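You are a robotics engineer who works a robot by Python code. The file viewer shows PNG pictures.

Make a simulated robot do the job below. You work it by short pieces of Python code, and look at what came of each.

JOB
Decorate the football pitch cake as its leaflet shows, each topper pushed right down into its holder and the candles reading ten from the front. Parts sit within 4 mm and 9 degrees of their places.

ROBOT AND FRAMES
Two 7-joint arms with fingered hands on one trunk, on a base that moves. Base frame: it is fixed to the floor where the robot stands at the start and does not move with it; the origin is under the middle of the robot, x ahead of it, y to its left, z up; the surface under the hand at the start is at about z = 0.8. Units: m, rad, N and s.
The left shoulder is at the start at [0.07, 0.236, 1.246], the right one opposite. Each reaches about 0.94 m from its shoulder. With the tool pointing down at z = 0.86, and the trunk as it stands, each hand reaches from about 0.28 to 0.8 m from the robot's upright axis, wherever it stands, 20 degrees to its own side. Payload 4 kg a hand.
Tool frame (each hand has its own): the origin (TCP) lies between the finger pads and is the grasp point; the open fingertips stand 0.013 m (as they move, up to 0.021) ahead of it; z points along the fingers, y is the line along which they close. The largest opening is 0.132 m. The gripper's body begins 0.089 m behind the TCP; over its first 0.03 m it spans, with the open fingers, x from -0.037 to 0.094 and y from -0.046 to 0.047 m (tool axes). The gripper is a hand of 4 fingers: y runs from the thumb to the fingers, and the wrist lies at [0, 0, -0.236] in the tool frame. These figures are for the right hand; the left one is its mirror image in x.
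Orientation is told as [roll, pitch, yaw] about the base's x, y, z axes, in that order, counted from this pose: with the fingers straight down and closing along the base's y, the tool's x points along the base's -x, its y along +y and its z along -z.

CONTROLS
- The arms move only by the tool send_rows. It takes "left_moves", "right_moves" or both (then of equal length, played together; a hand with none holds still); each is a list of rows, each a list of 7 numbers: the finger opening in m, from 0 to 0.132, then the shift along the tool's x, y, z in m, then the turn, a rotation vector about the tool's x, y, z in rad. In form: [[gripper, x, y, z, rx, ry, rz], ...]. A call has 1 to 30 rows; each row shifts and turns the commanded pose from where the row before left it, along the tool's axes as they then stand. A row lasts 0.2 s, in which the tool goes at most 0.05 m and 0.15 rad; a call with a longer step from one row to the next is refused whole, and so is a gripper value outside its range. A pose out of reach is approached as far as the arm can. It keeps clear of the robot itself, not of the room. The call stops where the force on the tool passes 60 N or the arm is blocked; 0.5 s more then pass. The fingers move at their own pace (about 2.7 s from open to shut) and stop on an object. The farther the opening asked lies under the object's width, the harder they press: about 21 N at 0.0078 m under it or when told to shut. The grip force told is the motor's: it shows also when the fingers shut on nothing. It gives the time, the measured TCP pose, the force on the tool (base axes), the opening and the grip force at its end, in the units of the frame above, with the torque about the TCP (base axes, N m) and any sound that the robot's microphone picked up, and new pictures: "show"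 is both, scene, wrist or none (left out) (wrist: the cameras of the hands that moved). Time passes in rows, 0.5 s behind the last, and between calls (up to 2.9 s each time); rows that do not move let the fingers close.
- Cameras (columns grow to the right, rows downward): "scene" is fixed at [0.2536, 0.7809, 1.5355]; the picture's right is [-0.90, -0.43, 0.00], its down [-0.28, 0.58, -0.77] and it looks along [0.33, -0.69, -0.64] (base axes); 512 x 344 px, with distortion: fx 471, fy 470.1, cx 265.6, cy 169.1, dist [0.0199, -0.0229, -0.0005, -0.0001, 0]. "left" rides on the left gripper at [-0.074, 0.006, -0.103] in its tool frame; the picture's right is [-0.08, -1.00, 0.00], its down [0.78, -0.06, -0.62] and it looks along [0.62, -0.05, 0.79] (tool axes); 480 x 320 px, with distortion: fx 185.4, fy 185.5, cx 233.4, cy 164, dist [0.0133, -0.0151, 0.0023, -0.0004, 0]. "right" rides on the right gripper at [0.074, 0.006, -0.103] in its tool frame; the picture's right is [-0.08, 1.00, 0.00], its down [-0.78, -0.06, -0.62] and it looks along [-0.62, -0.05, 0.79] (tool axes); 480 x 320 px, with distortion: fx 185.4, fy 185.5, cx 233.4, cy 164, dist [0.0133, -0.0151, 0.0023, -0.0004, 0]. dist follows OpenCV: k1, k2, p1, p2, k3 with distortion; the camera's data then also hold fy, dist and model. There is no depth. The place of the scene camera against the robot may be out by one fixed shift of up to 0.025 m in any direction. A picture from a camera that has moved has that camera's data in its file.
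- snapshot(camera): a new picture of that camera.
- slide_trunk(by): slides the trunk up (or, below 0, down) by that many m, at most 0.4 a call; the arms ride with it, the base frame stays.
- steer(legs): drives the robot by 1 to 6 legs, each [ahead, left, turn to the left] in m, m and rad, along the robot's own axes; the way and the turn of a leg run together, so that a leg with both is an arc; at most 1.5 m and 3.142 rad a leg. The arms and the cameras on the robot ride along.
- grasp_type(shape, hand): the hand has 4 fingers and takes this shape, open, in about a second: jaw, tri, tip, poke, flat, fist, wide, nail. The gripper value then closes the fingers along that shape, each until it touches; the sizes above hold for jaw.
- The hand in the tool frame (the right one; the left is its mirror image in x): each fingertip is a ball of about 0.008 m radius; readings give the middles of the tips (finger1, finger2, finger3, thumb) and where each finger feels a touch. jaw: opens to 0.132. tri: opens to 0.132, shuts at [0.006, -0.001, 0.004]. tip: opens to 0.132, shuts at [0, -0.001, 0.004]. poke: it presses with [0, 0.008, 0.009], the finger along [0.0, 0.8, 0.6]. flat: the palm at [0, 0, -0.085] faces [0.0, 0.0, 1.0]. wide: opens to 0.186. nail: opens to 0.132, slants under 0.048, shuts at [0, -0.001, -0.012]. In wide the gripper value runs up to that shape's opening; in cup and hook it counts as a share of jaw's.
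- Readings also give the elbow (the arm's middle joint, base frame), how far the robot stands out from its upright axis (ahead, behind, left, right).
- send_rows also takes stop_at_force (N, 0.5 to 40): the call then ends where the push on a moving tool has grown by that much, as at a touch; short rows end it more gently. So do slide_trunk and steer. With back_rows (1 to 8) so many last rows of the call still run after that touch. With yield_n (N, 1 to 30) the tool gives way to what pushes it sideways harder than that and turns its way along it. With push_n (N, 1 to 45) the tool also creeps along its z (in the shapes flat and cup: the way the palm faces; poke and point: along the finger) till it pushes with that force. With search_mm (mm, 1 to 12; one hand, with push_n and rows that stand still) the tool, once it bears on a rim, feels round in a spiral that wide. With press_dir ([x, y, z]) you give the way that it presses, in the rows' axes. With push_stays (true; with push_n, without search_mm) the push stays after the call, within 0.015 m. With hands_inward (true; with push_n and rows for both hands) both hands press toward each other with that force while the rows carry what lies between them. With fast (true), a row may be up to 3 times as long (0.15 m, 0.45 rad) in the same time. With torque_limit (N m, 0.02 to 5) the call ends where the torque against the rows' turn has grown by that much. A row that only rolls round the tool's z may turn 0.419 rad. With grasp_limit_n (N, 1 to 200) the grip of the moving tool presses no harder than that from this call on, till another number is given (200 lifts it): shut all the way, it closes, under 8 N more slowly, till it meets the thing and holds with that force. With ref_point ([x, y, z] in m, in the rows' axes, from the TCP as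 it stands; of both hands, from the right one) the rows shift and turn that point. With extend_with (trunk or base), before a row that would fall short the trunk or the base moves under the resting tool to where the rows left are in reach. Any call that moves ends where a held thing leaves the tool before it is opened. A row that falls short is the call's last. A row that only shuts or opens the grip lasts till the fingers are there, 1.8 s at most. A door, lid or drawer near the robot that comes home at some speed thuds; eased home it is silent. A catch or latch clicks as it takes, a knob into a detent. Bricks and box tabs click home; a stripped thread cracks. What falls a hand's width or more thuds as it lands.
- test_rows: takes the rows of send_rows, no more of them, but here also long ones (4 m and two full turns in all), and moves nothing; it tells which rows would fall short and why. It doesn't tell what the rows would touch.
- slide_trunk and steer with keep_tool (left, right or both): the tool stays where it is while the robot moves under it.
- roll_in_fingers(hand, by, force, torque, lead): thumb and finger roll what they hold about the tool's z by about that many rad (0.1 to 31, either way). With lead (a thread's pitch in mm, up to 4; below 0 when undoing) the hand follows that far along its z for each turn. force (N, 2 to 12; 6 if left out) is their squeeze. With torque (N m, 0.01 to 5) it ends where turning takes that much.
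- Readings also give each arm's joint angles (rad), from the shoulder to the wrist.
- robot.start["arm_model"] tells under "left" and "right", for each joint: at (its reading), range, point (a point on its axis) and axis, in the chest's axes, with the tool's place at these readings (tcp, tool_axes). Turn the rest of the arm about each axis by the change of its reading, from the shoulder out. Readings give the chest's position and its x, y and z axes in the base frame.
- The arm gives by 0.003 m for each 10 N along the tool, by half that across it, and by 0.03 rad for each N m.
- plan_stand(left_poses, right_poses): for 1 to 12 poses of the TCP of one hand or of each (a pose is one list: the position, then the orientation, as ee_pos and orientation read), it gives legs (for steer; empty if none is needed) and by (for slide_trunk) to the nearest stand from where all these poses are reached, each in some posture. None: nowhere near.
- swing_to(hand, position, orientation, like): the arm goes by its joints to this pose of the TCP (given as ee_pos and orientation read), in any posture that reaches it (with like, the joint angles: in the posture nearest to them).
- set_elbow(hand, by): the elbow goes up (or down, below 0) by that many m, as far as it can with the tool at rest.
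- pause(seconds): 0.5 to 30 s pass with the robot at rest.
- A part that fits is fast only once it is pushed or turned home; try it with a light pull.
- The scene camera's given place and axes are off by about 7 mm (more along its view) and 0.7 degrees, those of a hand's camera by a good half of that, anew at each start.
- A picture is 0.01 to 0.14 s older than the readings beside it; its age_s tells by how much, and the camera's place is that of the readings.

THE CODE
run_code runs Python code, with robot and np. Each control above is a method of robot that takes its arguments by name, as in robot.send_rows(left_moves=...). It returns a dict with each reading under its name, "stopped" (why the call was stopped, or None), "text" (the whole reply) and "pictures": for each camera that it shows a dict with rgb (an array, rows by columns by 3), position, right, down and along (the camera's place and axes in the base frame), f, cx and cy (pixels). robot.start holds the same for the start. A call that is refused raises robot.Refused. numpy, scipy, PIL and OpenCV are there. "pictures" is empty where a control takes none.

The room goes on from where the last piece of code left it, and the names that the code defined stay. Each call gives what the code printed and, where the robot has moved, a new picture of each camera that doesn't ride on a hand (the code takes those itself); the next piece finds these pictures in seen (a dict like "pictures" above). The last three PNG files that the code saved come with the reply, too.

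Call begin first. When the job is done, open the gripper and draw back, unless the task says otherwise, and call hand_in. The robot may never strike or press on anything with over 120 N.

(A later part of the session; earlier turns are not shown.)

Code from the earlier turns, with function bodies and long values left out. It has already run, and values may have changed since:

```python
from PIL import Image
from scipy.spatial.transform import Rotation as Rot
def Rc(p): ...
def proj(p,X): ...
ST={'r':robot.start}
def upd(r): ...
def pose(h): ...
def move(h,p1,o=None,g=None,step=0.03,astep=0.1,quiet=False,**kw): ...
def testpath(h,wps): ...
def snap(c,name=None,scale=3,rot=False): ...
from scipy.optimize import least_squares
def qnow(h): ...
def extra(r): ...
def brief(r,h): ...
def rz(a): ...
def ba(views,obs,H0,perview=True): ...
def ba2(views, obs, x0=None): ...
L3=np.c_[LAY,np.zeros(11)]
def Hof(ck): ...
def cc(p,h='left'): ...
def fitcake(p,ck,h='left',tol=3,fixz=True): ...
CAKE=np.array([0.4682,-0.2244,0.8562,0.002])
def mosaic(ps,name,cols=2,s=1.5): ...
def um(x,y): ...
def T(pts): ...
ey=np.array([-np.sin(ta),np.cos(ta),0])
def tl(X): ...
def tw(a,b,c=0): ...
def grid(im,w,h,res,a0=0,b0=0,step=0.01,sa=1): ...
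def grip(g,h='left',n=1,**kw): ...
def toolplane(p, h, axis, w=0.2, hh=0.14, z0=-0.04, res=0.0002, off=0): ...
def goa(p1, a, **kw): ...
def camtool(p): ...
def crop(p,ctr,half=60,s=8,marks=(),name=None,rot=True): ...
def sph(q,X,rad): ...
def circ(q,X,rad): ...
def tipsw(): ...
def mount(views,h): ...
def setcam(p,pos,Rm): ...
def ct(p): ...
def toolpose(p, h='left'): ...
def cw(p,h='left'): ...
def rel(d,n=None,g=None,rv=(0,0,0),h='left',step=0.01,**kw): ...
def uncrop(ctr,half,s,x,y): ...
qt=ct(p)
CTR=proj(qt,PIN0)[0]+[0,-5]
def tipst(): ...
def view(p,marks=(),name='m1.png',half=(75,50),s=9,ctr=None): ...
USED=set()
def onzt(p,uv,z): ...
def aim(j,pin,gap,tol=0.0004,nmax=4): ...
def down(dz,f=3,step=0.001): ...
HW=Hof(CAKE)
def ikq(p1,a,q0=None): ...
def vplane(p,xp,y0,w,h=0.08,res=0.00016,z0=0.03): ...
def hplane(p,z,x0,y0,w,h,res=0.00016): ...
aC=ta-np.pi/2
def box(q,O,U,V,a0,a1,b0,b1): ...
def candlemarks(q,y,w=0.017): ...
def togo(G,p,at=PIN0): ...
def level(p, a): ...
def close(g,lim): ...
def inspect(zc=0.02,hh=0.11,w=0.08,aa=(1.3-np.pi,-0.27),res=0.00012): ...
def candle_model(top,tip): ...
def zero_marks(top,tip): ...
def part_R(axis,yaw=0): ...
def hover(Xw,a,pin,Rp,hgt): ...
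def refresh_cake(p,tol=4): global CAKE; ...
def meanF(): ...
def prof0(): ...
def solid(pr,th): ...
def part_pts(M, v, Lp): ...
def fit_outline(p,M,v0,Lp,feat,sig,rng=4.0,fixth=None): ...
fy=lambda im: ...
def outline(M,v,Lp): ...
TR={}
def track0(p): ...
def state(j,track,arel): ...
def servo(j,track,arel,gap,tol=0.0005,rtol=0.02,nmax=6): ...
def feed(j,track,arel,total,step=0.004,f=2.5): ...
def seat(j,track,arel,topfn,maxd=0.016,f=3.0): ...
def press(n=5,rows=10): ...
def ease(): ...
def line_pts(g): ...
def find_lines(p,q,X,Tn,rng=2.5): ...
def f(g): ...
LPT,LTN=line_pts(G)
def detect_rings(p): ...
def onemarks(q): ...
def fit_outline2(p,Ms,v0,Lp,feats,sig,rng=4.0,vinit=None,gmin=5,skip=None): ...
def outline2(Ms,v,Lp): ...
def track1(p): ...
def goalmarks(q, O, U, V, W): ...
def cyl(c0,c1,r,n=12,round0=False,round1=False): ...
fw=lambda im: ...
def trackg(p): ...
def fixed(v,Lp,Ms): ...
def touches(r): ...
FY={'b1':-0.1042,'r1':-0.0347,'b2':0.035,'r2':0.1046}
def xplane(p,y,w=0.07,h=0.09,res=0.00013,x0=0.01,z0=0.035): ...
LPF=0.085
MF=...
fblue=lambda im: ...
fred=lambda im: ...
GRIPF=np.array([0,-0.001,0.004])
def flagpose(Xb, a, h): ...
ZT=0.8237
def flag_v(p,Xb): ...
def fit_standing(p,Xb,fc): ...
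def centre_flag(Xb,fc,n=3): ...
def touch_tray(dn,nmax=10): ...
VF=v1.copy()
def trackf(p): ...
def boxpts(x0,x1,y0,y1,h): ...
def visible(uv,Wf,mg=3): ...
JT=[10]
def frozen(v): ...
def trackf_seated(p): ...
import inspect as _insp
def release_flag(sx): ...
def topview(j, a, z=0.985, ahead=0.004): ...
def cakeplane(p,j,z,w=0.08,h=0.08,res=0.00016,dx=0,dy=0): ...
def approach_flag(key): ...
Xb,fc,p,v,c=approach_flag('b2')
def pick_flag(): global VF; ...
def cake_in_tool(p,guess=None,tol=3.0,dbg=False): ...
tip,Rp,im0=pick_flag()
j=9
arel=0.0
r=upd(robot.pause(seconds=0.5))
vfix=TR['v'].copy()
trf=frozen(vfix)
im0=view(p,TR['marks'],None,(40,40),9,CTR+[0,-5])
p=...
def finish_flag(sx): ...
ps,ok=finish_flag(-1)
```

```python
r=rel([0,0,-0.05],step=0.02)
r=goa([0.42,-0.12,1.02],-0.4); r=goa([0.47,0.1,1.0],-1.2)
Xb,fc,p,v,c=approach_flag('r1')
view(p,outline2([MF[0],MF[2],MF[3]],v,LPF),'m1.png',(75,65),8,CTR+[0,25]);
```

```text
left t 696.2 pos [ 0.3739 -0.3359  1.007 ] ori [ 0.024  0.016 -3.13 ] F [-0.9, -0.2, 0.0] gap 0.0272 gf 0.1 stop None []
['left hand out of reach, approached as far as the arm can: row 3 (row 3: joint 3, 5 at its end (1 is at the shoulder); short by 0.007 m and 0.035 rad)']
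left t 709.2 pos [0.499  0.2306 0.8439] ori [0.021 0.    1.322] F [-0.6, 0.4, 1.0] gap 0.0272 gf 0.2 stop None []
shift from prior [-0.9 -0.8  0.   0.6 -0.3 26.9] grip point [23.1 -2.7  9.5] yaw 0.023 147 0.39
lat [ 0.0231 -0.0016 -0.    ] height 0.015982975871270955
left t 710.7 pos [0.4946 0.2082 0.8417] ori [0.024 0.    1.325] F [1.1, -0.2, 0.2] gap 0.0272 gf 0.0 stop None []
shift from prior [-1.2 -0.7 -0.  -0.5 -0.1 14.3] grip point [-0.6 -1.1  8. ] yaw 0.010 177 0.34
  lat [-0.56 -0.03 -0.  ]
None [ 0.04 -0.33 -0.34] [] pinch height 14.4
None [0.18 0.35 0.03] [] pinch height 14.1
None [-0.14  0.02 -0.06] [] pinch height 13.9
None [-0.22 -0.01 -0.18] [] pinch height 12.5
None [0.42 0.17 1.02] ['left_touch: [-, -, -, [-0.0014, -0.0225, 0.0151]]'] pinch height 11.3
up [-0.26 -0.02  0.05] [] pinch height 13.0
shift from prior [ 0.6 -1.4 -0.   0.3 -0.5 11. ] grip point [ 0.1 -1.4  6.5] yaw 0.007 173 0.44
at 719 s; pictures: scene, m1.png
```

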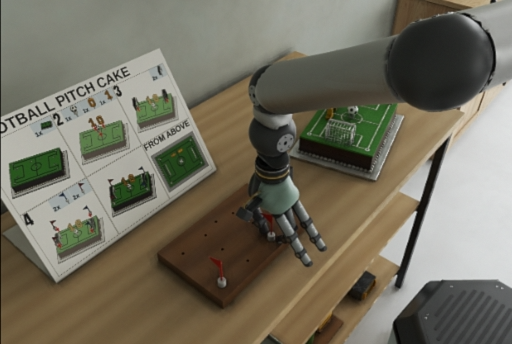

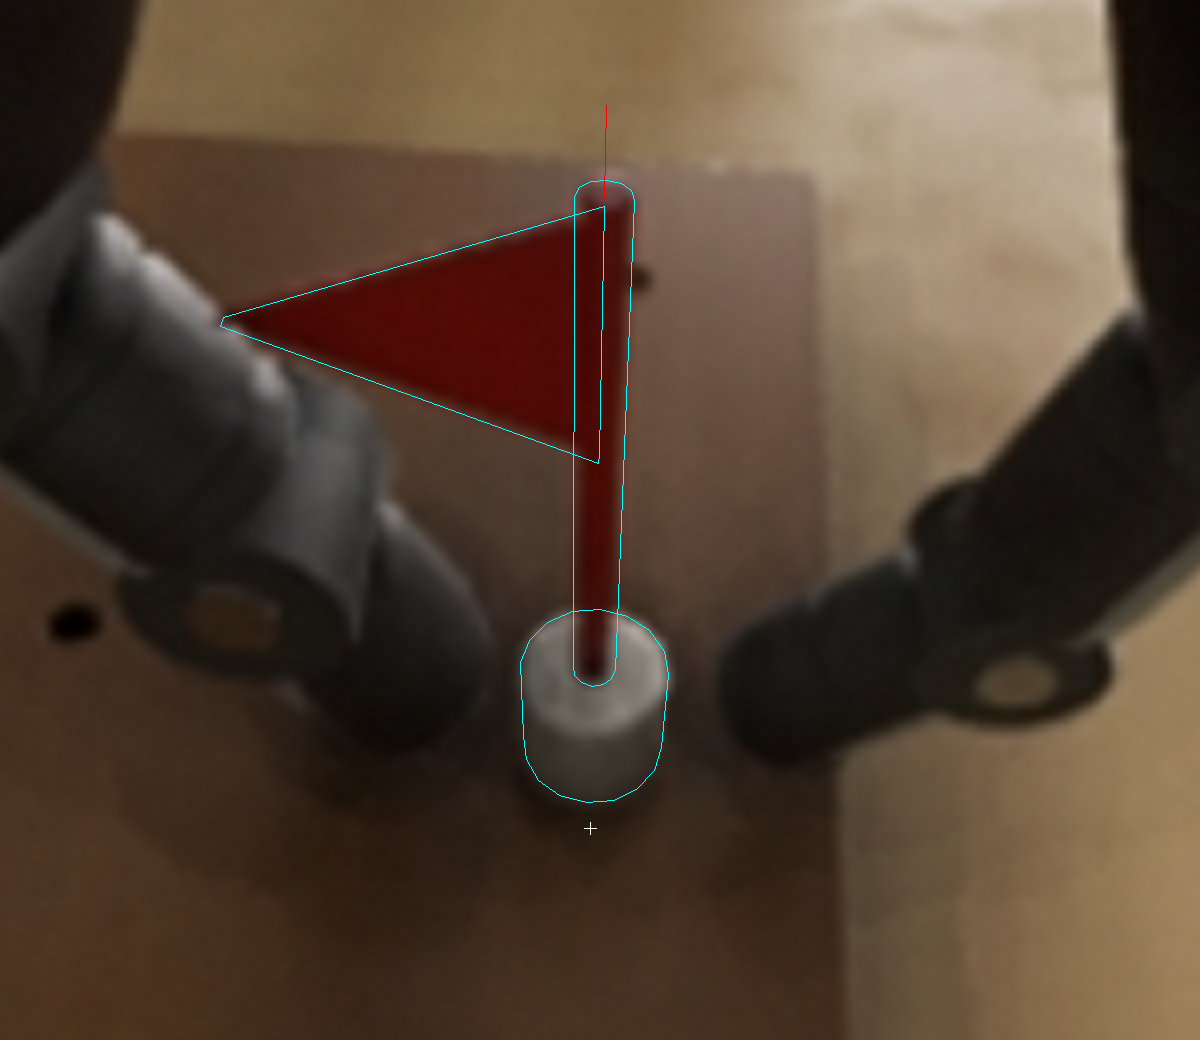

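```python
tip,Rp,im0=pick_flag()
j=8; arel=-np.pi; JT[:]=[j]
r=goa([0.5,0.06,0.99],-2.5); r=goa([HW[j][0],HW[j][1]+0.02,0.99],CAKE[3]+arel); print(qnow('left'))
r=hover(HW[j],CAKE[3]+arel,tip,Rp,0.06); print(qnow('left'),touches(r))
p,s=state(j,trackf,arel); print(TR['raw']*1000,TR['q'])
Image.fromarray(np.hstack([im0,view(p,TR['marks']+[(circ(qt,TR['hole'],0.0055),'magenta')],None,(60,65),7,CTR+[0,10])])).save('m1.png')
```

```text
['left_ee_pos: [0.4952, 0.2083, 0.8413]', 'left_orientation: [0.022, 0.0, 1.324]', 'left_ft_force: [0.2, -0.6, 0.1]', 'left_mean force: [0.52, -0.17, 0.04]', 'left_wrist_torque: [0.0, 0.0, 0.0]', 'left_finger_gap: 0.0118', 'left_grip_force: 5.1', 'left_shape: tip', 'left_fingertips: [[-0.0228, 0.084, 0.0012], [-0.0001, 0.0127, 0.0054], [0.0232, 0.082, 0.0025], [0.0004, -0.0136, 0.0027]]', 'left_touch: [-, [-0.0012, 0.0075, 0.0043], -, [-0.0011, -0.0073, 0.0039]]'] []
['left_ee_pos: [0.4951, 0.2084, 0.8412]', 'left_orientation: [0.022, 0.0, 1.324]', 'left_ft_force: [0.3, 0.0, -0.2]', 'left_mean force: [-0.17, -0.19, 0.09]', 'left_wrist_torque: [0.01, -0.01, 0.0]', 'left_finger_gap: 0.0106', 'left_grip_force: 9.2', 'left_shape: tip', 'left_fingertips: [[-0.0232, 0.0781, 0.003], [-0.0007, 0.0122, 0.005], [0.0231, 0.0785, 0.0039], [0.0004, -0.0136, 0.0027]]', 'left_touch: [-, [-0.0014, 0.0072, 0.0046], -, [-0.0017, -0.0069, 0.0039]]'] []
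shift from prior [ 0.1  4.2 -0.  -0.3 -1.1 25.2] grip point [-0.4  0.1  6.3] yaw 0.021 167 0.48
left t 724.4 pos [0.4946 0.2091 0.8485] ori [0.022 0.001 1.324] F [0.3, 0.3, 0.5] gap 0.0106 gf 9.3 stop None []
left t 725.8 pos [0.4953 0.2074 0.8748] ori [0.022 0.    1.324] F [-0.6, 0.2, -0.1] gap 0.0102 gf 8.9 stop None []
['left_touch: [-, [-0.001, 0.0072, 0.0051], -, [-0.0005, -0.0062, 0.0038]]']
[ -0.0731   4.924  -51.      -0.5758  -2.3128  21.011 ] [ -1.3406   5.1266 -51.0445  -0.7763  -1.9991  29.1369] (173, np.float64(0.53), np.float64(-0.59))
left t 727.4 pos [0.4944 0.2076 0.9488] ori [0.022 0.001 1.324] F [1.2, 0.1, 0.2] gap 0.01 gf 9.2 stop None []
[ 1.932  0.78  -2.11   1.74  -1.255  0.199 -1.874]
left t 732.9 pos [ 0.5379 -0.1095  0.9486] ori [ 0.058 -0.005  0.015] F [0.0, 0.1, 0.1] gap 0.0099 gf 8.6 stop None []
[ 1.847  0.689 -2.122  1.684 -1.23   0.148 -1.827] ['left_touch: [-, [-0.0009, 0.007, 0.0051], -, [-0.0008, -0.007, 0.0051]]']
holes [8] lines 59 rms 0.12 dT [-0.4 -0.2  0.3]  tip [-1.9 -2.4 33.7] height 59.7 lateral [-0.47 -2.9 ] rot err [0.004 0.014 0.026]
[ -1.0599   4.207  -50.9981  -1.8652  -2.4248   5.7671] (176, np.float64(0.46), np.float64(-0.61))
at 733 s; pictures: scene, m1.png
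```

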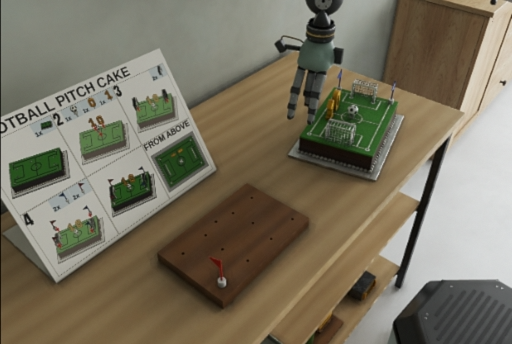

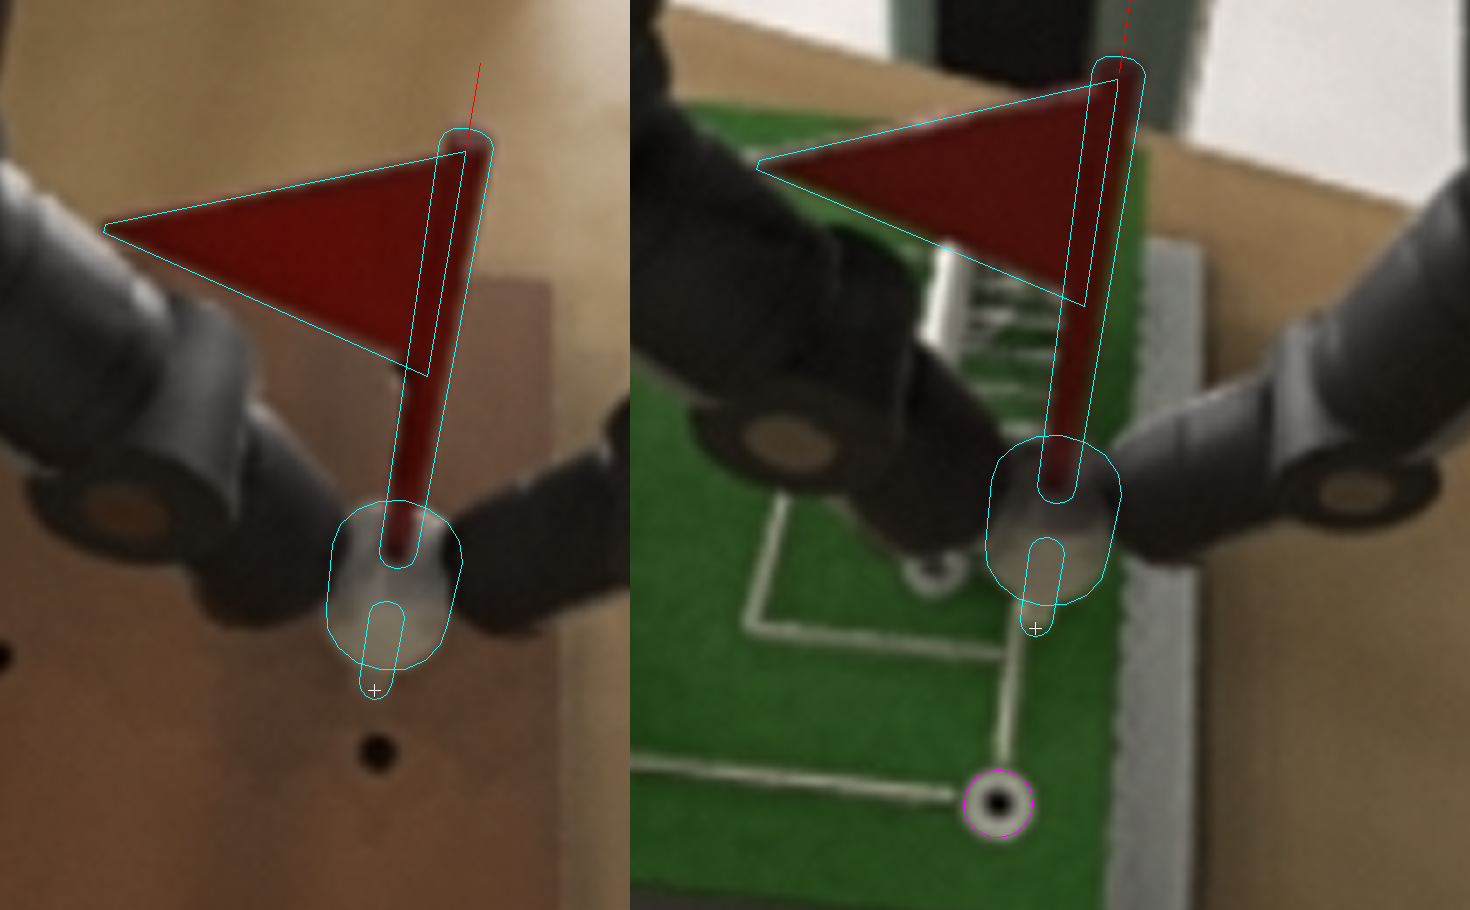

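```python
VF[2]=-0.0502; TR['vf']=None
def insert_flag():
    global trf
    p,ok=servo(j,trackf,arel,0.014,tol=0.0008); print(ok,TR['raw']*1000,TR['q'])
    vfix=TR['v'].copy(); trf=frozen(vfix)
    if ok:
        p,ok=servo(j,trf,arel,0.005,tol=0.0006); print(ok)
    im0=view(p,TR['marks'],None,(40,40),9,CTR+[0,-5])
    if ok: p=feed(j,trf,arel,0.012)
    Image.fromarray(np.hstack([im0,view(p,TR['marks'],None,(40,40),9,CTR+[0,-5])])).save('m1.png')
insert_flag()
```

```text
holes [8] lines 59 rms 0.13 dT [-0.4 -0.2  0.3]  tip [-1.5 -2.5 34.5] height 58.9 lateral [-0.78 -2.84] rot err [0.003 0.021 0.03 ]
holes [] lines 42 rms 0.15 dT [-0.1 -1.7 -0.1]  tip [-1.3 -2.4 34.5] height 14.8 lateral [ 0.85 -0.48] rot err [0.007 0.002 0.011]
holes [] lines 42 rms 0.16 dT [-0.4 -0.1  0.2]  tip [-1.4 -2.6 34.5] height 14.2 lateral [ 0.14 -0.77] rot err [0.003 0.006 0.013]
True [  0.2004   4.1726 -50.2308  -1.4339  -2.5559  -8.8742] (179, np.float64(0.38), np.float64(-0.44))
holes [] lines 43 rms 0.16 dT [-0.4 -0.1  0.2]  tip [-1.4 -2.6 34.5] height 14.2 lateral [ 0.14 -0.76] rot err [0.003 0.006 0.013]
holes [] lines 45 rms 0.17 dT [-0.3 -0.4 -0.1]  tip [-1.4 -2.6 34.5] height 5.3 lateral [0.11 0.67] rot err [0.002 0.006 0.012]
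holes [] lines 42 rms 0.16 dT [-0.2 -1.8 -0.2]  tip [-1.4 -2.6 34.5] height 4.8 lateral [-0.08  0.11] rot err [0.004 0.006 0.012]
True
holes [] lines 45 rms 0.15 dT [-0.2 -1.8 -0.2]  tip [-1.4 -2.6 34.5] height 4.8 lateral [-0.08  0.11] rot err [0.004 0.006 0.012]
  z 0.8921 F [ 0.19 -0.11 -0.37] gap 0.0101  []
holes [] lines 40 rms 0.17 dT [-0.2 -0.6  0.2]  tip [-1.4 -2.6 34.5] height 1.0 lateral [-0.01 -0.44] rot err [0.003 0.006 0.012]
  z 0.8884 F [-0.51  0.69  0.14] gap 0.0101  []
holes [] lines 40 rms 0.16 dT [-0.3 -0.6 -0.1]  tip [-1.4 -2.6 34.5] height -2.9 lateral [ 0.16 -0.5 ] rot err [0.002 0.006 0.013]
  z 0.8845 F [0.13 0.21 0.02] gap 0.0101  []
holes [] lines 37 rms 0.19 dT [ 0.3  0.1 -0.1]  tip [-1.4 -2.6 34.5] height -6.6 lateral [0.29 0.29] rot err [0.002 0.006 0.012]
at 743 s; pictures: scene, m1.png
```

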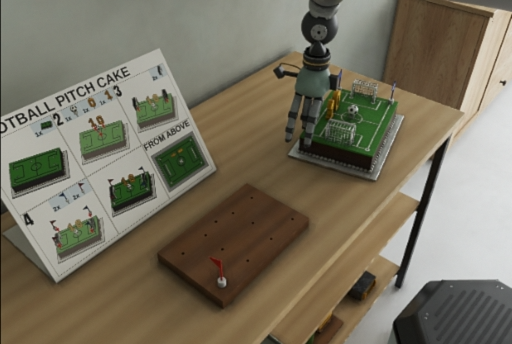

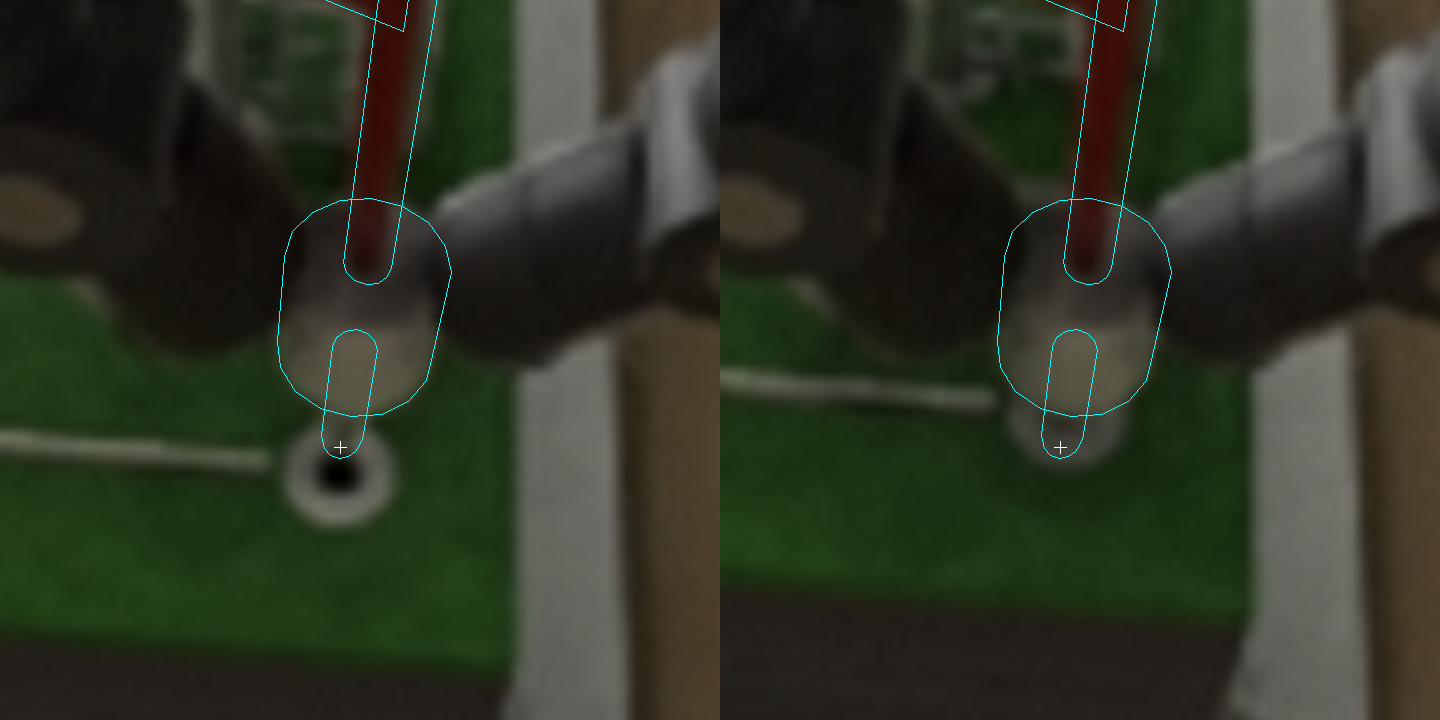

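```python
ps,ok=finish_flag(-1); print(ok)
Image.fromarray(np.hstack([view(x,[],None,(45,90),4,CTR+[5,0]) for x in ps])).save('m1.png')
```

```text
holes [] lines 39 rms 0.18 dT [ 0.3 -0.  -0. ]  tip [-1.4 -2.6 34.5] height -6.6 lateral [0.31 0.24] rot err [0.002 0.007 0.013]
    top off [ 0.13 -0.32]
  z 0.8811 F [-0.11 -0.14  0.24] gap 0.0101  []
holes [] lines 38 rms 0.16 dT [-0.4 -0.2 -0.2]  tip [-1.4 -2.6 34.5] height -10.0 lateral [ 0.12 -0.3 ] rot err [0.003 0.007 0.013]
    top off [-0.08 -0.85]
  z 0.8776 F [ 0.16 -0.06  0.08] gap 0.0101  []
holes [] lines 37 rms 0.13 dT [-0.3 -0.2  0. ]  tip [-1.4 -2.6 34.5] height -13.2 lateral [0.01 0.41] rot err [0.002 0.006 0.012]
    top off [-0.17 -0.16]
  z 0.8744 F [-0.23  0.52  0.38] gap 0.0101  []
holes [] lines 34 rms 0.16 dT [-0.5 -1.  -0.5]  tip [-1.4 -2.6 34.5] height -16.3 lateral [0.51 1.12] rot err [0.003 0.007 0.012]
    top off [0.32 0.58]
  z 0.8715 F [ 0.52  0.55 -0.08] gap 0.01  []
holes [] lines 34 rms 0.18 dT [-0.2 -0.4 -0.2]  tip [-1.4 -2.6 34.5] height -19.4 lateral [-0.79  1.13] rot err [0.003 0.006 0.012]
    top off [-0.96  0.6 ]
  z 0.8718 F [-0.06 -0.06  0.52] gap 0.0101 STOP []
holes [] lines 31 rms 0.14 dT [-0.3 -1.4 -0.6]  tip [-1.4 -2.6 34.5] height -19.8 lateral [-0.18  1.06] rot err [0.002 0.007 0.012]
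    top off [-0.37  0.5 ]
['left_touch: [-, [-0.0007, 0.007, 0.0036], -, [-0.0012, -0.0073, 0.0041]]']
holes [] lines 32 rms 0.14 dT [-0.3 -1.4 -0.6]  tip [-1.5 -2.  34.6] height -19.9 lateral [-0.14  0.53] rot err [0.007 0.01  0.011]
press: dz -2.0 [0.07, -0.16, 3.26] 0.0101 []
holes [] lines 31 rms 0.15 dT [-0.  -0.2  0.2]  tip [-1.7 -1.9 34.6] height -20.1 lateral [-0.22  0.42] rot err [0.003 0.019 0.007]
['left_touch: [-, [-0.0011, 0.0074, 0.0048], -, [-0.0026, -0.0086, 0.0072]]']
ease [ 0.02 -0.36  3.68]
ease [ 0.64 -0.87  2.31]
0.0306 ['left_touch: [-, -, -, [-0.0054, -0.0288, 0.0152]]']
holes [] lines 34 rms 0.19 dT [ 0.2 -0.8 -0.1]  tip [-1.8 -1.6 34.6] height -19.2 lateral [-0.38 -0.94] rot err [0.003 0.009 0.015]
left t 757.7 pos [ 0.5387 -0.1136  0.8739] ori [ 0.055  0.015 -0.01 ] F [-0.9, -0.2, 0.6] gap 0.0278 gf 0.0 stop None []
left t 759.3 pos [ 0.5598 -0.1135  0.8733] ori [ 0.055  0.016 -0.01 ] F [0.3, 0.5, -0.7] gap 0.0291 gf 0.1 stop None []
left t 763.1 pos [ 0.56   -0.1144  0.9591] ori [ 0.055  0.015 -0.01 ] F [0.3, 0.3, 0.1] gap 0.0291 gf 0.0 stop None []
True
at 763 s; pictures: scene, m1.png
```

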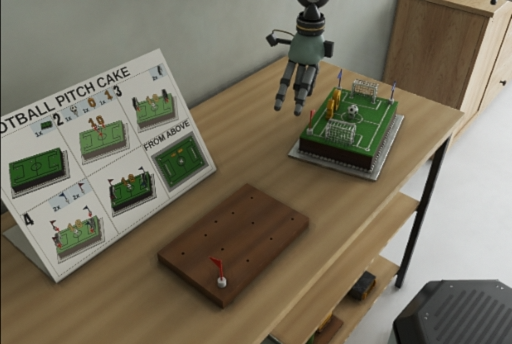

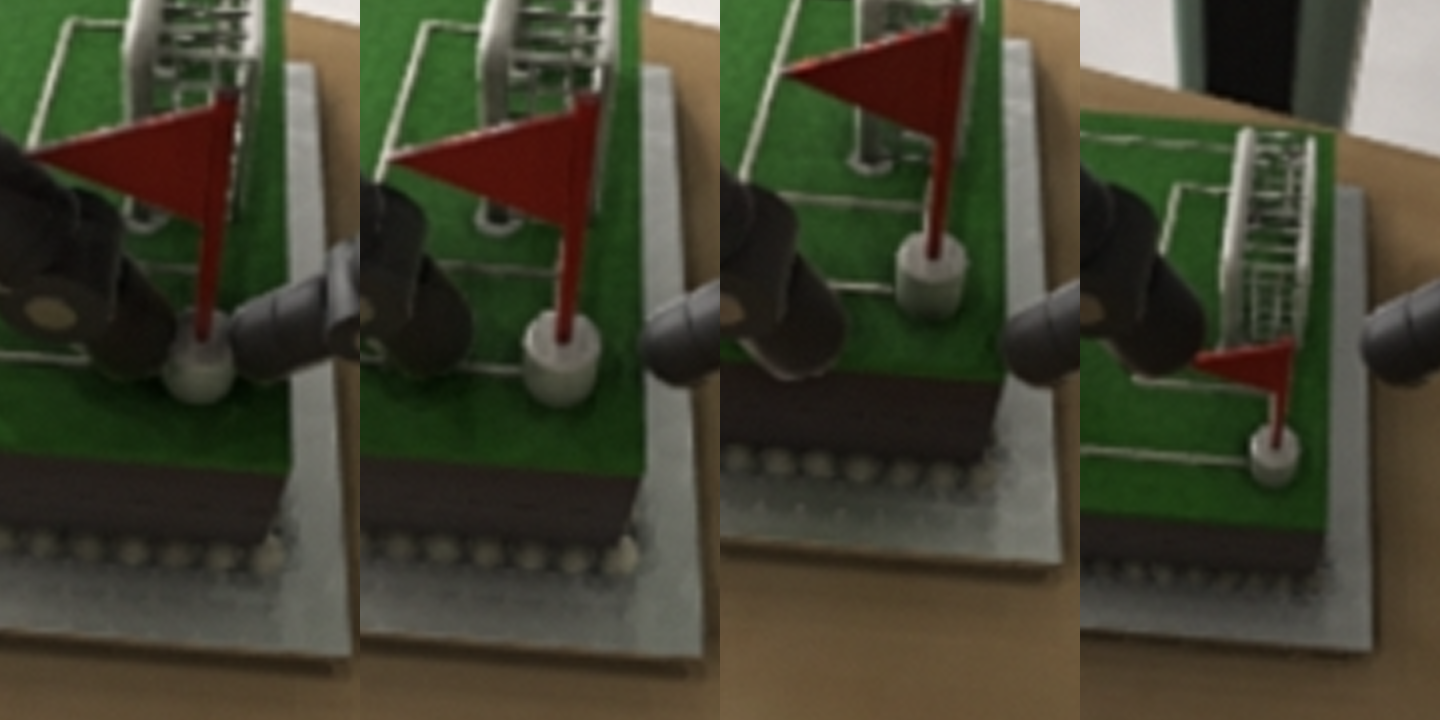

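```python
r=rel([0,0,-0.03],step=0.015)
r=goa([0.52,0.1,0.975],-2.2); print(qnow('left'))
Xb=tw(0,FY['r2']); Xb[2]=ZT
print(testpath('left',[flagpose(Xb+ey*0.022,aC,0.12),flagpose(Xb+ey*0.022,aC,0.015)])[:200])
def approach_flag(key):
    Xb=tw(0,FY[key]); Xb[2]=ZT; fc=fblue if key[0]=='b' else fred
    side=ey*0.022
    grip(0.028,n=1)
    for h in(0.12,0.10,0.085):
        r=move('left',*flagpose(Xb+side,aC,h),quiet=True,step=0.02)
        if extra(r): print(extra(r)); return Xb,fc,snap('left'),None,None
    p=snap('left'); t,Rt=toolpose(p); e=Rt.T@(Xb+side+[0,0,0.0155]-t)-GRIPF
    r=rel(e,step=0.005,stop_at_force=3)
    if r['stopped']: return Xb,fc,snap('left'),None,None
    p=snap('left'); v,c=fit_standing(p,Xb,fc); t,Rt=toolpose(p); dn=Rt.T@np.array([0,0,-1.]); e=c-GRIPF; lat=e-dn*(e@dn); hgt=(t+Rt@GRIPF)[2]-ZT; print('lat',lat,'height',hgt)
    if abs(lat[1])>0.004 or not 0.012<hgt<0.019: print('unexpected'); return Xb,fc,p,v,None
    r=rel(lat+dn*(hgt-0.0150),step=0.004,stop_at_force=3)
    grip(0.021,n=3)
    p,v,dn=centre_flag(Xb,fc)
    touch_tray(dn)
    p=snap('left'); v,c=fit_standing(p,Xb,fc)
    return Xb,fc,p,v,c
Xb,fc,p,v,c=approach_flag('r2'); print(qnow('left'))
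view(p,outline2([MF[0],MF[2],MF[3]],v,LPF) if v is not None else [],'m1.png',(75,65),8,CTR+[0,25]);
```

```text
left t 763.9 pos [ 0.5615 -0.1161  0.9897] ori [ 0.055  0.015 -0.01 ] F [-0.1, 0.8, -1.4] gap 0.0291 gf 0.0 stop None []
[ 1.95   1.281 -2.093  1.792 -1.393  0.073 -1.379]
every row is in reach
left fingertips at the last pose, as now bent (base frame): [[0.439, 0.412, 0.858], [0.511, 0.371, 0.839], [0.427, 0.367, 0.857], [0.556, 0.36, 0.84]]
left t 775.3 pos [0.5339 0.3655 0.8432] ori [0.021 0.    1.33 ] F [-0.7, -0.3, 0.5] gap 0.0292 gf 0.0 stop None []
shift from prior [-0.2 -1.7 -0.   0.5 -1.  36.8] grip point [22.5 -2.7  9. ] yaw 0.039 155 0.37
lat [ 0.0225 -0.0016 -0.    ] height 0.015469894008804164
left t 776.9 pos [0.5274 0.343  0.8427] ori [ 0.021 -0.001  1.331] F [0.3, -0.1, 0.2] gap 0.0292 gf 0.0 stop None []
shift from prior [-1.  -1.3 -0.  -0.4 -0.5 26.8] grip point [-1.8 -1.2  8.7] yaw 0.030 172 0.37
  lat [-1.78 -0.09 -0.  ]
shift from prior [-1.9 -1.6 -0.  -1.5 -1.   9.4] grip point [-0.1 -0.5  8.4] yaw 0.011 171 0.33
  lat [-0.12  0.58  0.01]
None [ 0.19 -0.01 -0.11] [] pinch height 14.4
None [-0.03  0.27 -0.12] [] pinch height 14.5
None [-0.25 -0.15 -0.57] [] pinch height 13.2
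None [-0.22 -0.18  0.07] [] pinch height 11.6
None [0.21 0.26 1.37] ['left_touch: [-, -, -, [-0.0007, -0.0233, 0.015]]'] pinch height 11.1
up [ 0.37 -0.67  0.83] ['left_touch: [-, -, -, [0.0004, -0.0229, 0.0155]]'] pinch height 11.2
up [0.19 0.13 0.1 ] [] pinch height 13.7
shift from prior [-0.6 -2.  -0.  -0.4 -1.7 19.3] grip point [ 0.9 -0.3  7.3] yaw 0.022 168 0.4
[ 1.506  1.353 -2.094  1.084 -1.054  0.248 -1.676]
at 787 s; pictures: scene, m1.png
```

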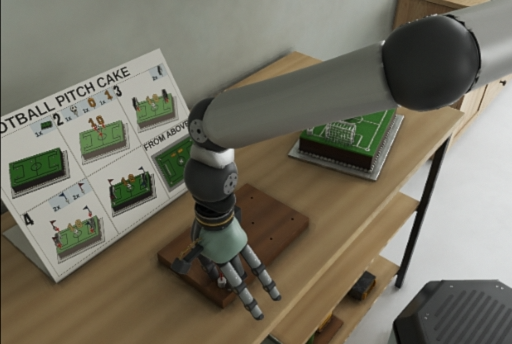

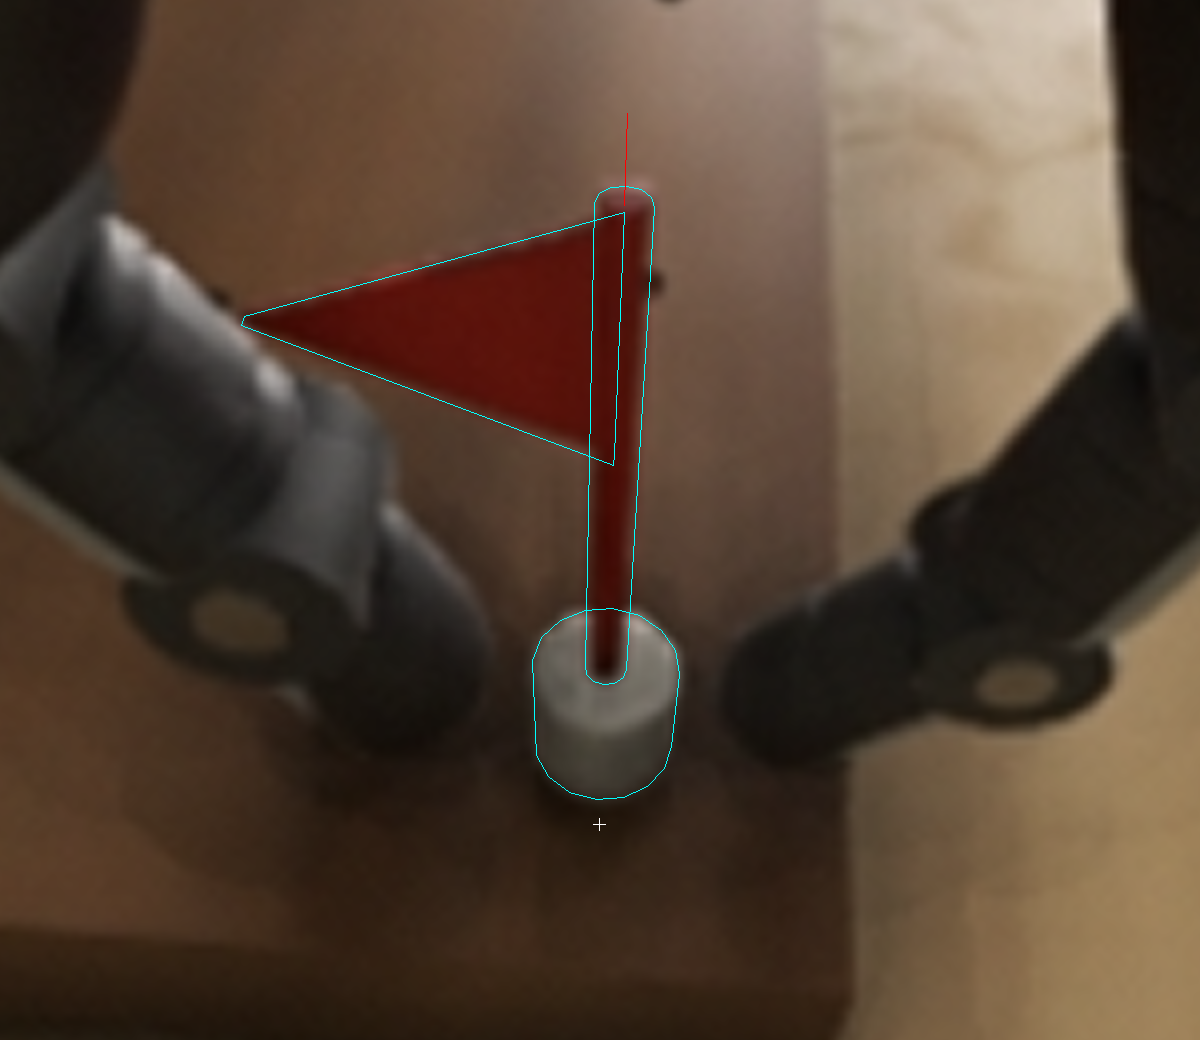

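```python
tip,Rp,im0=pick_flag(); VF[2]=-0.0502; TR['vf']=None
j=7; arel=-np.pi; JT[:]=[j]
r=goa([0.47,0.15,0.97],-2.3); r=goa([0.42,0.02,0.99],-3.0); r=goa([HW[j][0],HW[j][1]+0.02,0.99],CAKE[3]+arel); print(qnow('left'))
r=hover(HW[j],CAKE[3]+arel,tip,Rp,0.06); print(qnow('left'),touches(r))
p,s=state(j,trackf,arel); print(TR['raw']*1000,TR['q'])
Image.fromarray(np.hstack([im0,view(p,TR['marks']+[(circ(qt,TR['hole'],0.0055),'magenta')],None,(60,65),7,CTR+[0,10])])).save('m1.png')
```

```text
['left_ee_pos: [0.5312, 0.3446, 0.8413]', 'left_orientation: [0.02, -0.001, 1.332]', 'left_ft_force: [0.4, -0.1, -0.2]', 'left_mean force: [-0.1, -0.05, -0.02]', 'left_wrist_torque: [-0.03, 0.01, 0.01]', 'left_finger_gap: 0.0085', 'left_grip_force: 5.2', 'left_shape: tip', 'left_fingertips: [[-0.0232, 0.0874, -0.0002], [0.0001, 0.0128, 0.0049], [0.0225, 0.0863, 0.0003], [0.0005, -0.0147, 0.0038]]', 'left_touch: [-, [0.0003, 0.0067, 0.0061], -, [0.0011, -0.0064, 0.004]]'] []
['left_ee_pos: [0.5312, 0.3446, 0.8413]', 'left_orientation: [0.02, -0.001, 1.332]', 'left_ft_force: [-0.7, 0.5, 0.0]', 'left_mean force: [0.13, 0.26, 0.02]', 'left_wrist_torque: [0.03, 0.03, 0.02]', 'left_finger_gap: 0.0086', 'left_grip_force: 9.5', 'left_shape: tip', 'left_fingertips: [[-0.023, 0.0858, 0.0008], [0.0008, 0.0115, 0.0053], [0.023, 0.082, 0.002], [0.0005, -0.0147, 0.0038]]', 'left_touch: [-, [0.0012, 0.0071, 0.0052], -, [0.0009, -0.0073, 0.0043]]'] []
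shift from prior [ 0.5 -0.4 -0.  -0.6 -2.1  0.2] grip point [ 1.1 -0.1  7.2] yaw 0.003 157 0.53
left t 791.2 pos [0.5311 0.344  0.8486] ori [ 0.02  -0.001  1.332] F [0.2, -0.7, -0.3] gap 0.0086 gf 9.0 stop None []
left t 792.6 pos [0.5315 0.3444 0.8737] ori [ 0.02  -0.001  1.332] F [-0.1, 0.1, -0.7] gap 0.0086 gf 8.9 stop None []
['left_touch: [-, [0.0013, 0.0072, 0.0056], -, [0.0011, -0.0068, 0.0031]]']
[  1.7649   2.1568 -51.       0.7253  -1.2594   2.7608] [ -0.3961   2.2372 -51.003    0.0455  -1.0712  11.4135] (162, np.float64(0.54), np.float64(-0.63))
left t 794.1 pos [0.5325 0.3446 0.9514] ori [ 0.02  -0.001  1.332] F [-0.7, 0.1, -0.1] gap 0.0086 gf 9.2 stop None []
[ 1.967  0.902 -2.075  2.278 -1.272  0.065 -1.484]
left t 803.5 pos [ 0.3979 -0.1111  0.9502] ori [ 0.025 -0.01   0.001] F [0.1, -0.4, -0.7] gap 0.0085 gf 8.7 stop None []
[ 1.861  0.803 -2.093  2.213 -1.227 -0.031 -1.449] ['left_touch: [-, [0.0016, 0.0079, 0.0046], -, [0.0014, -0.0077, 0.0046]]']
holes [7] lines 106 rms 0.11 dT [-0.1 -0.3 -0.6]  tip [ 1.1 -1.8 34.7] height 58.6 lateral [-0.36 -1.01] rot err [-0.001  0.008  0.006]
[  0.8701   2.0998 -50.1728   1.126   -1.7822  12.5166] (151, np.float64(0.43), np.float64(-0.46))
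at 804 s; pictures: scene, m1.png
```

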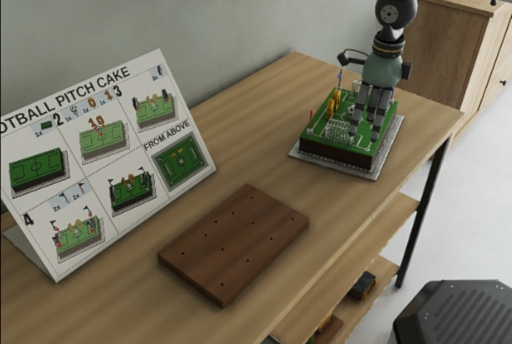

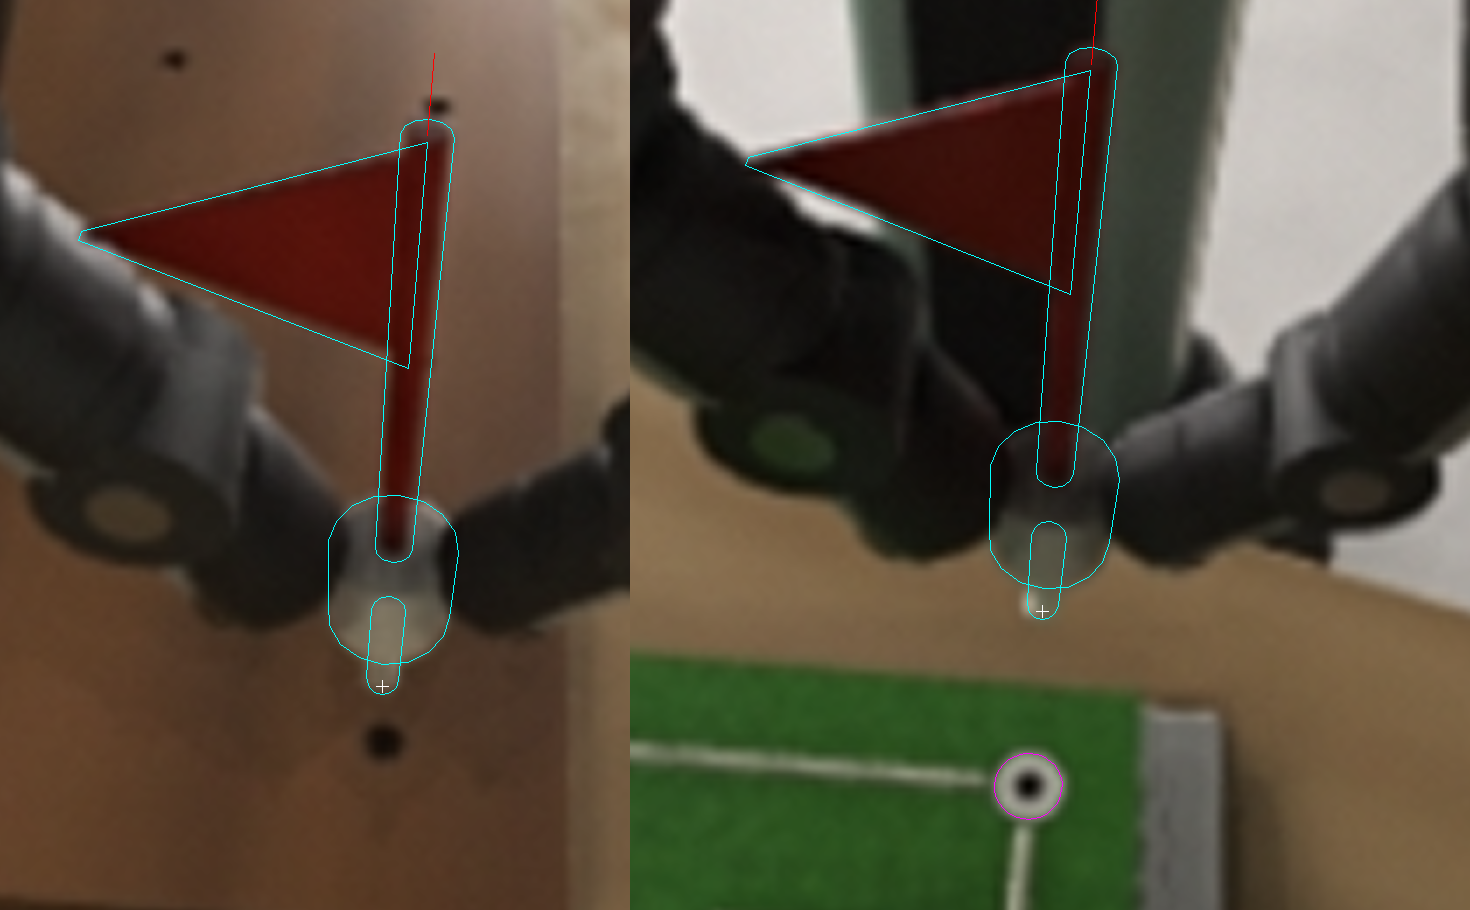

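```python
insert_flag()
```

```text
holes [7] lines 108 rms 0.12 dT [-0.1 -0.3 -0.5]  tip [ 1.1 -1.9 34.7] height 58.7 lateral [-0.31 -0.88] rot err [-0.     0.008  0.008]
holes [7] lines 84 rms 0.12 dT [ 0.1  0.  -0.9]  tip [-0.  -1.6 34.7] height 15.3 lateral [0.2  0.19] rot err [0.    0.019 0.002]
True [  1.0001   2.1271 -50.1892  -0.0202  -1.6114  17.0463] (160, np.float64(0.47), np.float64(-0.56))
holes [] lines 85 rms 0.11 dT [ 0.2 -0.1 -0.7]  tip [-0.  -1.6 34.7] height 15.5 lateral [0.35 0.04] rot err [0.001 0.02  0.001]
holes [] lines 70 rms 0.15 dT [-0.9 -0.2 -0.3]  tip [-0.  -1.6 34.7] height 4.7 lateral [-0.52 -0.35] rot err [ 0.003 -0.     0.001]
holes [] lines 75 rms 0.12 dT [-0.7 -0.7 -0.2]  tip [-0.  -1.6 34.7] height 4.3 lateral [ 1.24 -0.2 ] rot err [ 0.003 -0.001  0.   ]
holes [] lines 66 rms 0.14 dT [ 0.2 -0.1 -0.2]  tip [-0.  -1.6 34.7] height 4.7 lateral [-0.27 -0.05] rot err [ 0.003 -0.     0.001]
True
holes [] lines 68 rms 0.14 dT [ 0.2 -0.1 -0.2]  tip [-0.  -1.6 34.7] height 4.7 lateral [-0.27 -0.04] rot err [ 0.003 -0.     0.001]
  z 0.8914 F [ 0.52 -0.03 -0.03] gap 0.0085  []
holes [] lines 71 rms 0.13 dT [ 0.2 -1.6  0.4]  tip [-0.  -1.6 34.7] height 0.8 lateral [-0.09  0.45] rot err [ 0.003 -0.001  0.001]
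  z 0.8879 F [-0.03  0.34  0.09] gap 0.0085  []
holes [] lines 60 rms 0.13 dT [-0.4 -0.6 -0.4]  tip [-0.  -1.6 34.7] height -3.2 lateral [-0.13  0.61] rot err [ 0.005 -0.001  0.   ]
  z 0.8848 F [0.35 0.14 0.29] gap 0.0085  []
holes [] lines 57 rms 0.14 dT [-0.1 -1.2 -0.7]  tip [-0.  -1.6 34.7] height -6.9 lateral [-0.62 -0.86] rot err [ 0.005 -0.001  0.   ]
at 815 s; pictures: scene, m1.png
```

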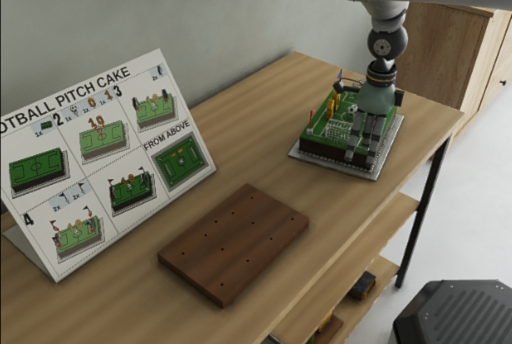

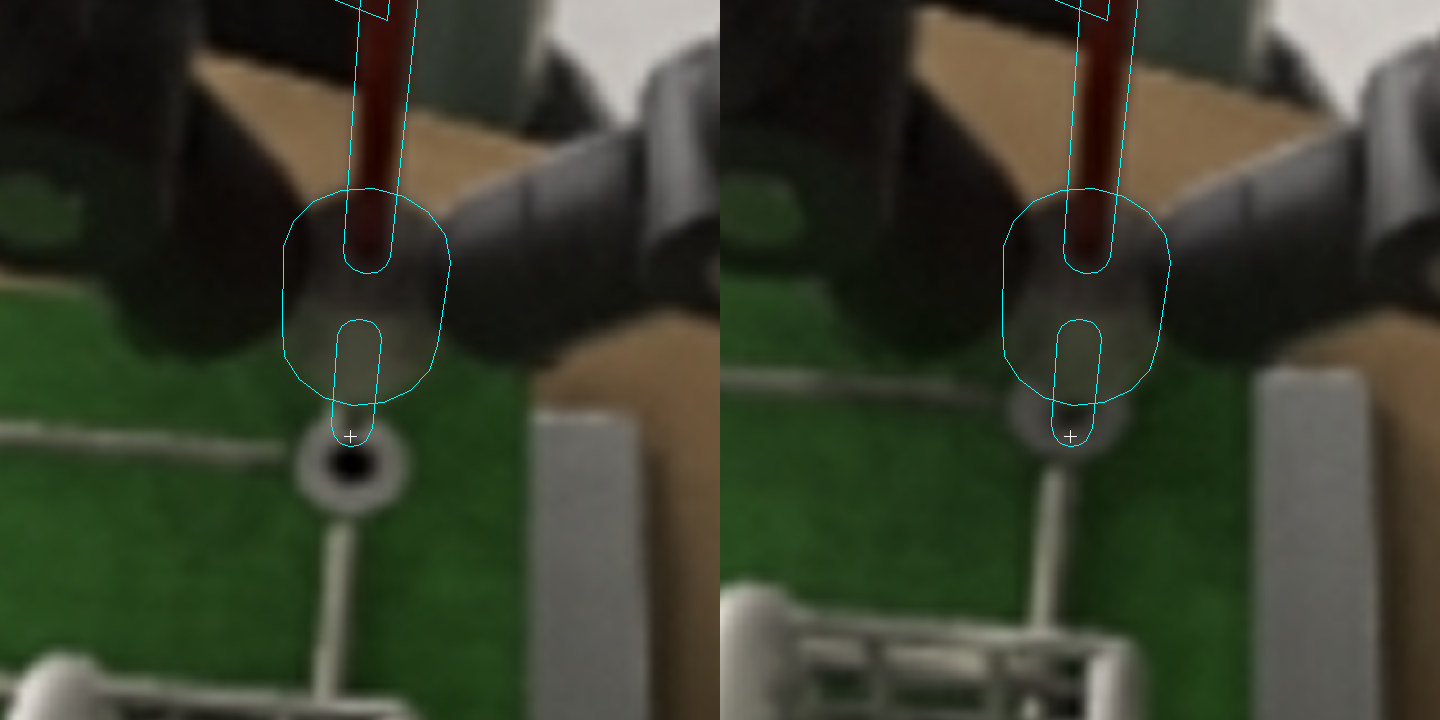

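```python
ps,ok=finish_flag(+1); print(ok)
Image.fromarray(np.hstack([view(x,[],None,(45,90),4,CTR+[5,0]) for x in ps])).save('m1.png')
```

```text
holes [] lines 59 rms 0.14 dT [-0.1 -1.2 -0.7]  tip [-0.  -1.6 34.7] height -6.9 lateral [-0.64 -0.84] rot err [ 0.005 -0.001  0.   ]
    top off [-0.62 -1.18]
  z 0.8809 F [-0.04  0.42  0.27] gap 0.0085  []
holes [] lines 51 rms 0.15 dT [-0.1 -0.3 -0.9]  tip [-0.  -1.6 34.7] height -10.4 lateral [-0.26  0.68] rot err [ 0.005 -0.     0.   ]
    top off [-0.25  0.32]
  z 0.8781 F [0.09 0.09 0.05] gap 0.0085  []
holes [] lines 56 rms 0.14 dT [ 0.3 -0.4 -0.7]  tip [-0.  -1.6 34.7] height -13.9 lateral [0.23 0.25] rot err [ 0.004 -0.001 -0.   ]
    top off [ 0.25 -0.12]
  z 0.8749 F [-0.31 -0.25  0.18] gap 0.0085  []
holes [] lines 50 rms 0.13 dT [ 0.1 -1.  -0.6]  tip [-0.  -1.6 34.7] height -16.3 lateral [0.15 0.2 ] rot err [ 0.004  0.    -0.001]
    top off [ 0.15 -0.16]
  z 0.8721 F [-0.11 -0.02  0.71] gap 0.0085  []
holes [] lines 46 rms 0.13 dT [-0.3 -1.  -0.6]  tip [-0.  -1.6 34.7] height -19.0 lateral [-0.06  0.24] rot err [0.004 0.    0.001]
    top off [-0.06 -0.14]
  z 0.8719 F [ 0.59 -0.83  1.85] gap 0.0086 STOP []
holes [] lines 44 rms 0.15 dT [-0.4 -1.  -0.4]  tip [-0.  -1.6 34.7] height -19.1 lateral [ 0.01 -0.29] rot err [0.004 0.    0.001]
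    top off [ 0.   -0.66]
['left_touch: [-, [0.0012, 0.0064, 0.0051], -, [0.0012, -0.0068, 0.004]]']
holes [] lines 44 rms 0.15 dT [-0.4 -1.  -0.4]  tip [-0.5 -1.2 34.7] height -19.1 lateral [ 0.51 -0.73] rot err [-0.005  0.023  0.006]
press: dz -0.6 [0.37, 0.54, 3.41] 0.009 []
holes [] lines 47 rms 0.12 dT [ 0.1 -0.7  0. ]  tip [ 0.2 -1.2 34.7] height -19.6 lateral [-0.51 -0.31] rot err [0.001 0.019 0.01 ]
['left_touch: [-, [0.0014, 0.0071, 0.0051], -, [0.0011, -0.0072, 0.0041]]']
ease [ 0.15 -0.26  2.81]
ease [ 0.37 -0.31  2.61]
ease [0.98 0.6  0.04]
0.0276 []
holes [] lines 42 rms 0.15 dT [-0.9 -0.6 -0.6]  tip [-0.8 -0.8 34.8] height -19.3 lateral [-0.34 -0.66] rot err [0.005 0.006 0.002]
left t 830.5 pos [ 0.3966 -0.1125  0.8749] ori [0.027 0.013 0.004] F [0.8, -0.4, -0.1] gap 0.0276 gf 0.1 stop None []
left t 832.1 pos [ 0.3758 -0.1124  0.8746] ori [0.027 0.011 0.004] F [-0.2, -0.4, -0.2] gap 0.0276 gf 0.2 stop None []
left t 836.0 pos [ 0.3766 -0.1118  0.9602] ori [0.027 0.013 0.004] F [0.7, 0.0, -0.5] gap 0.0276 gf 0.1 stop None []
True
at 836 s; pictures: scene, m1.png
```

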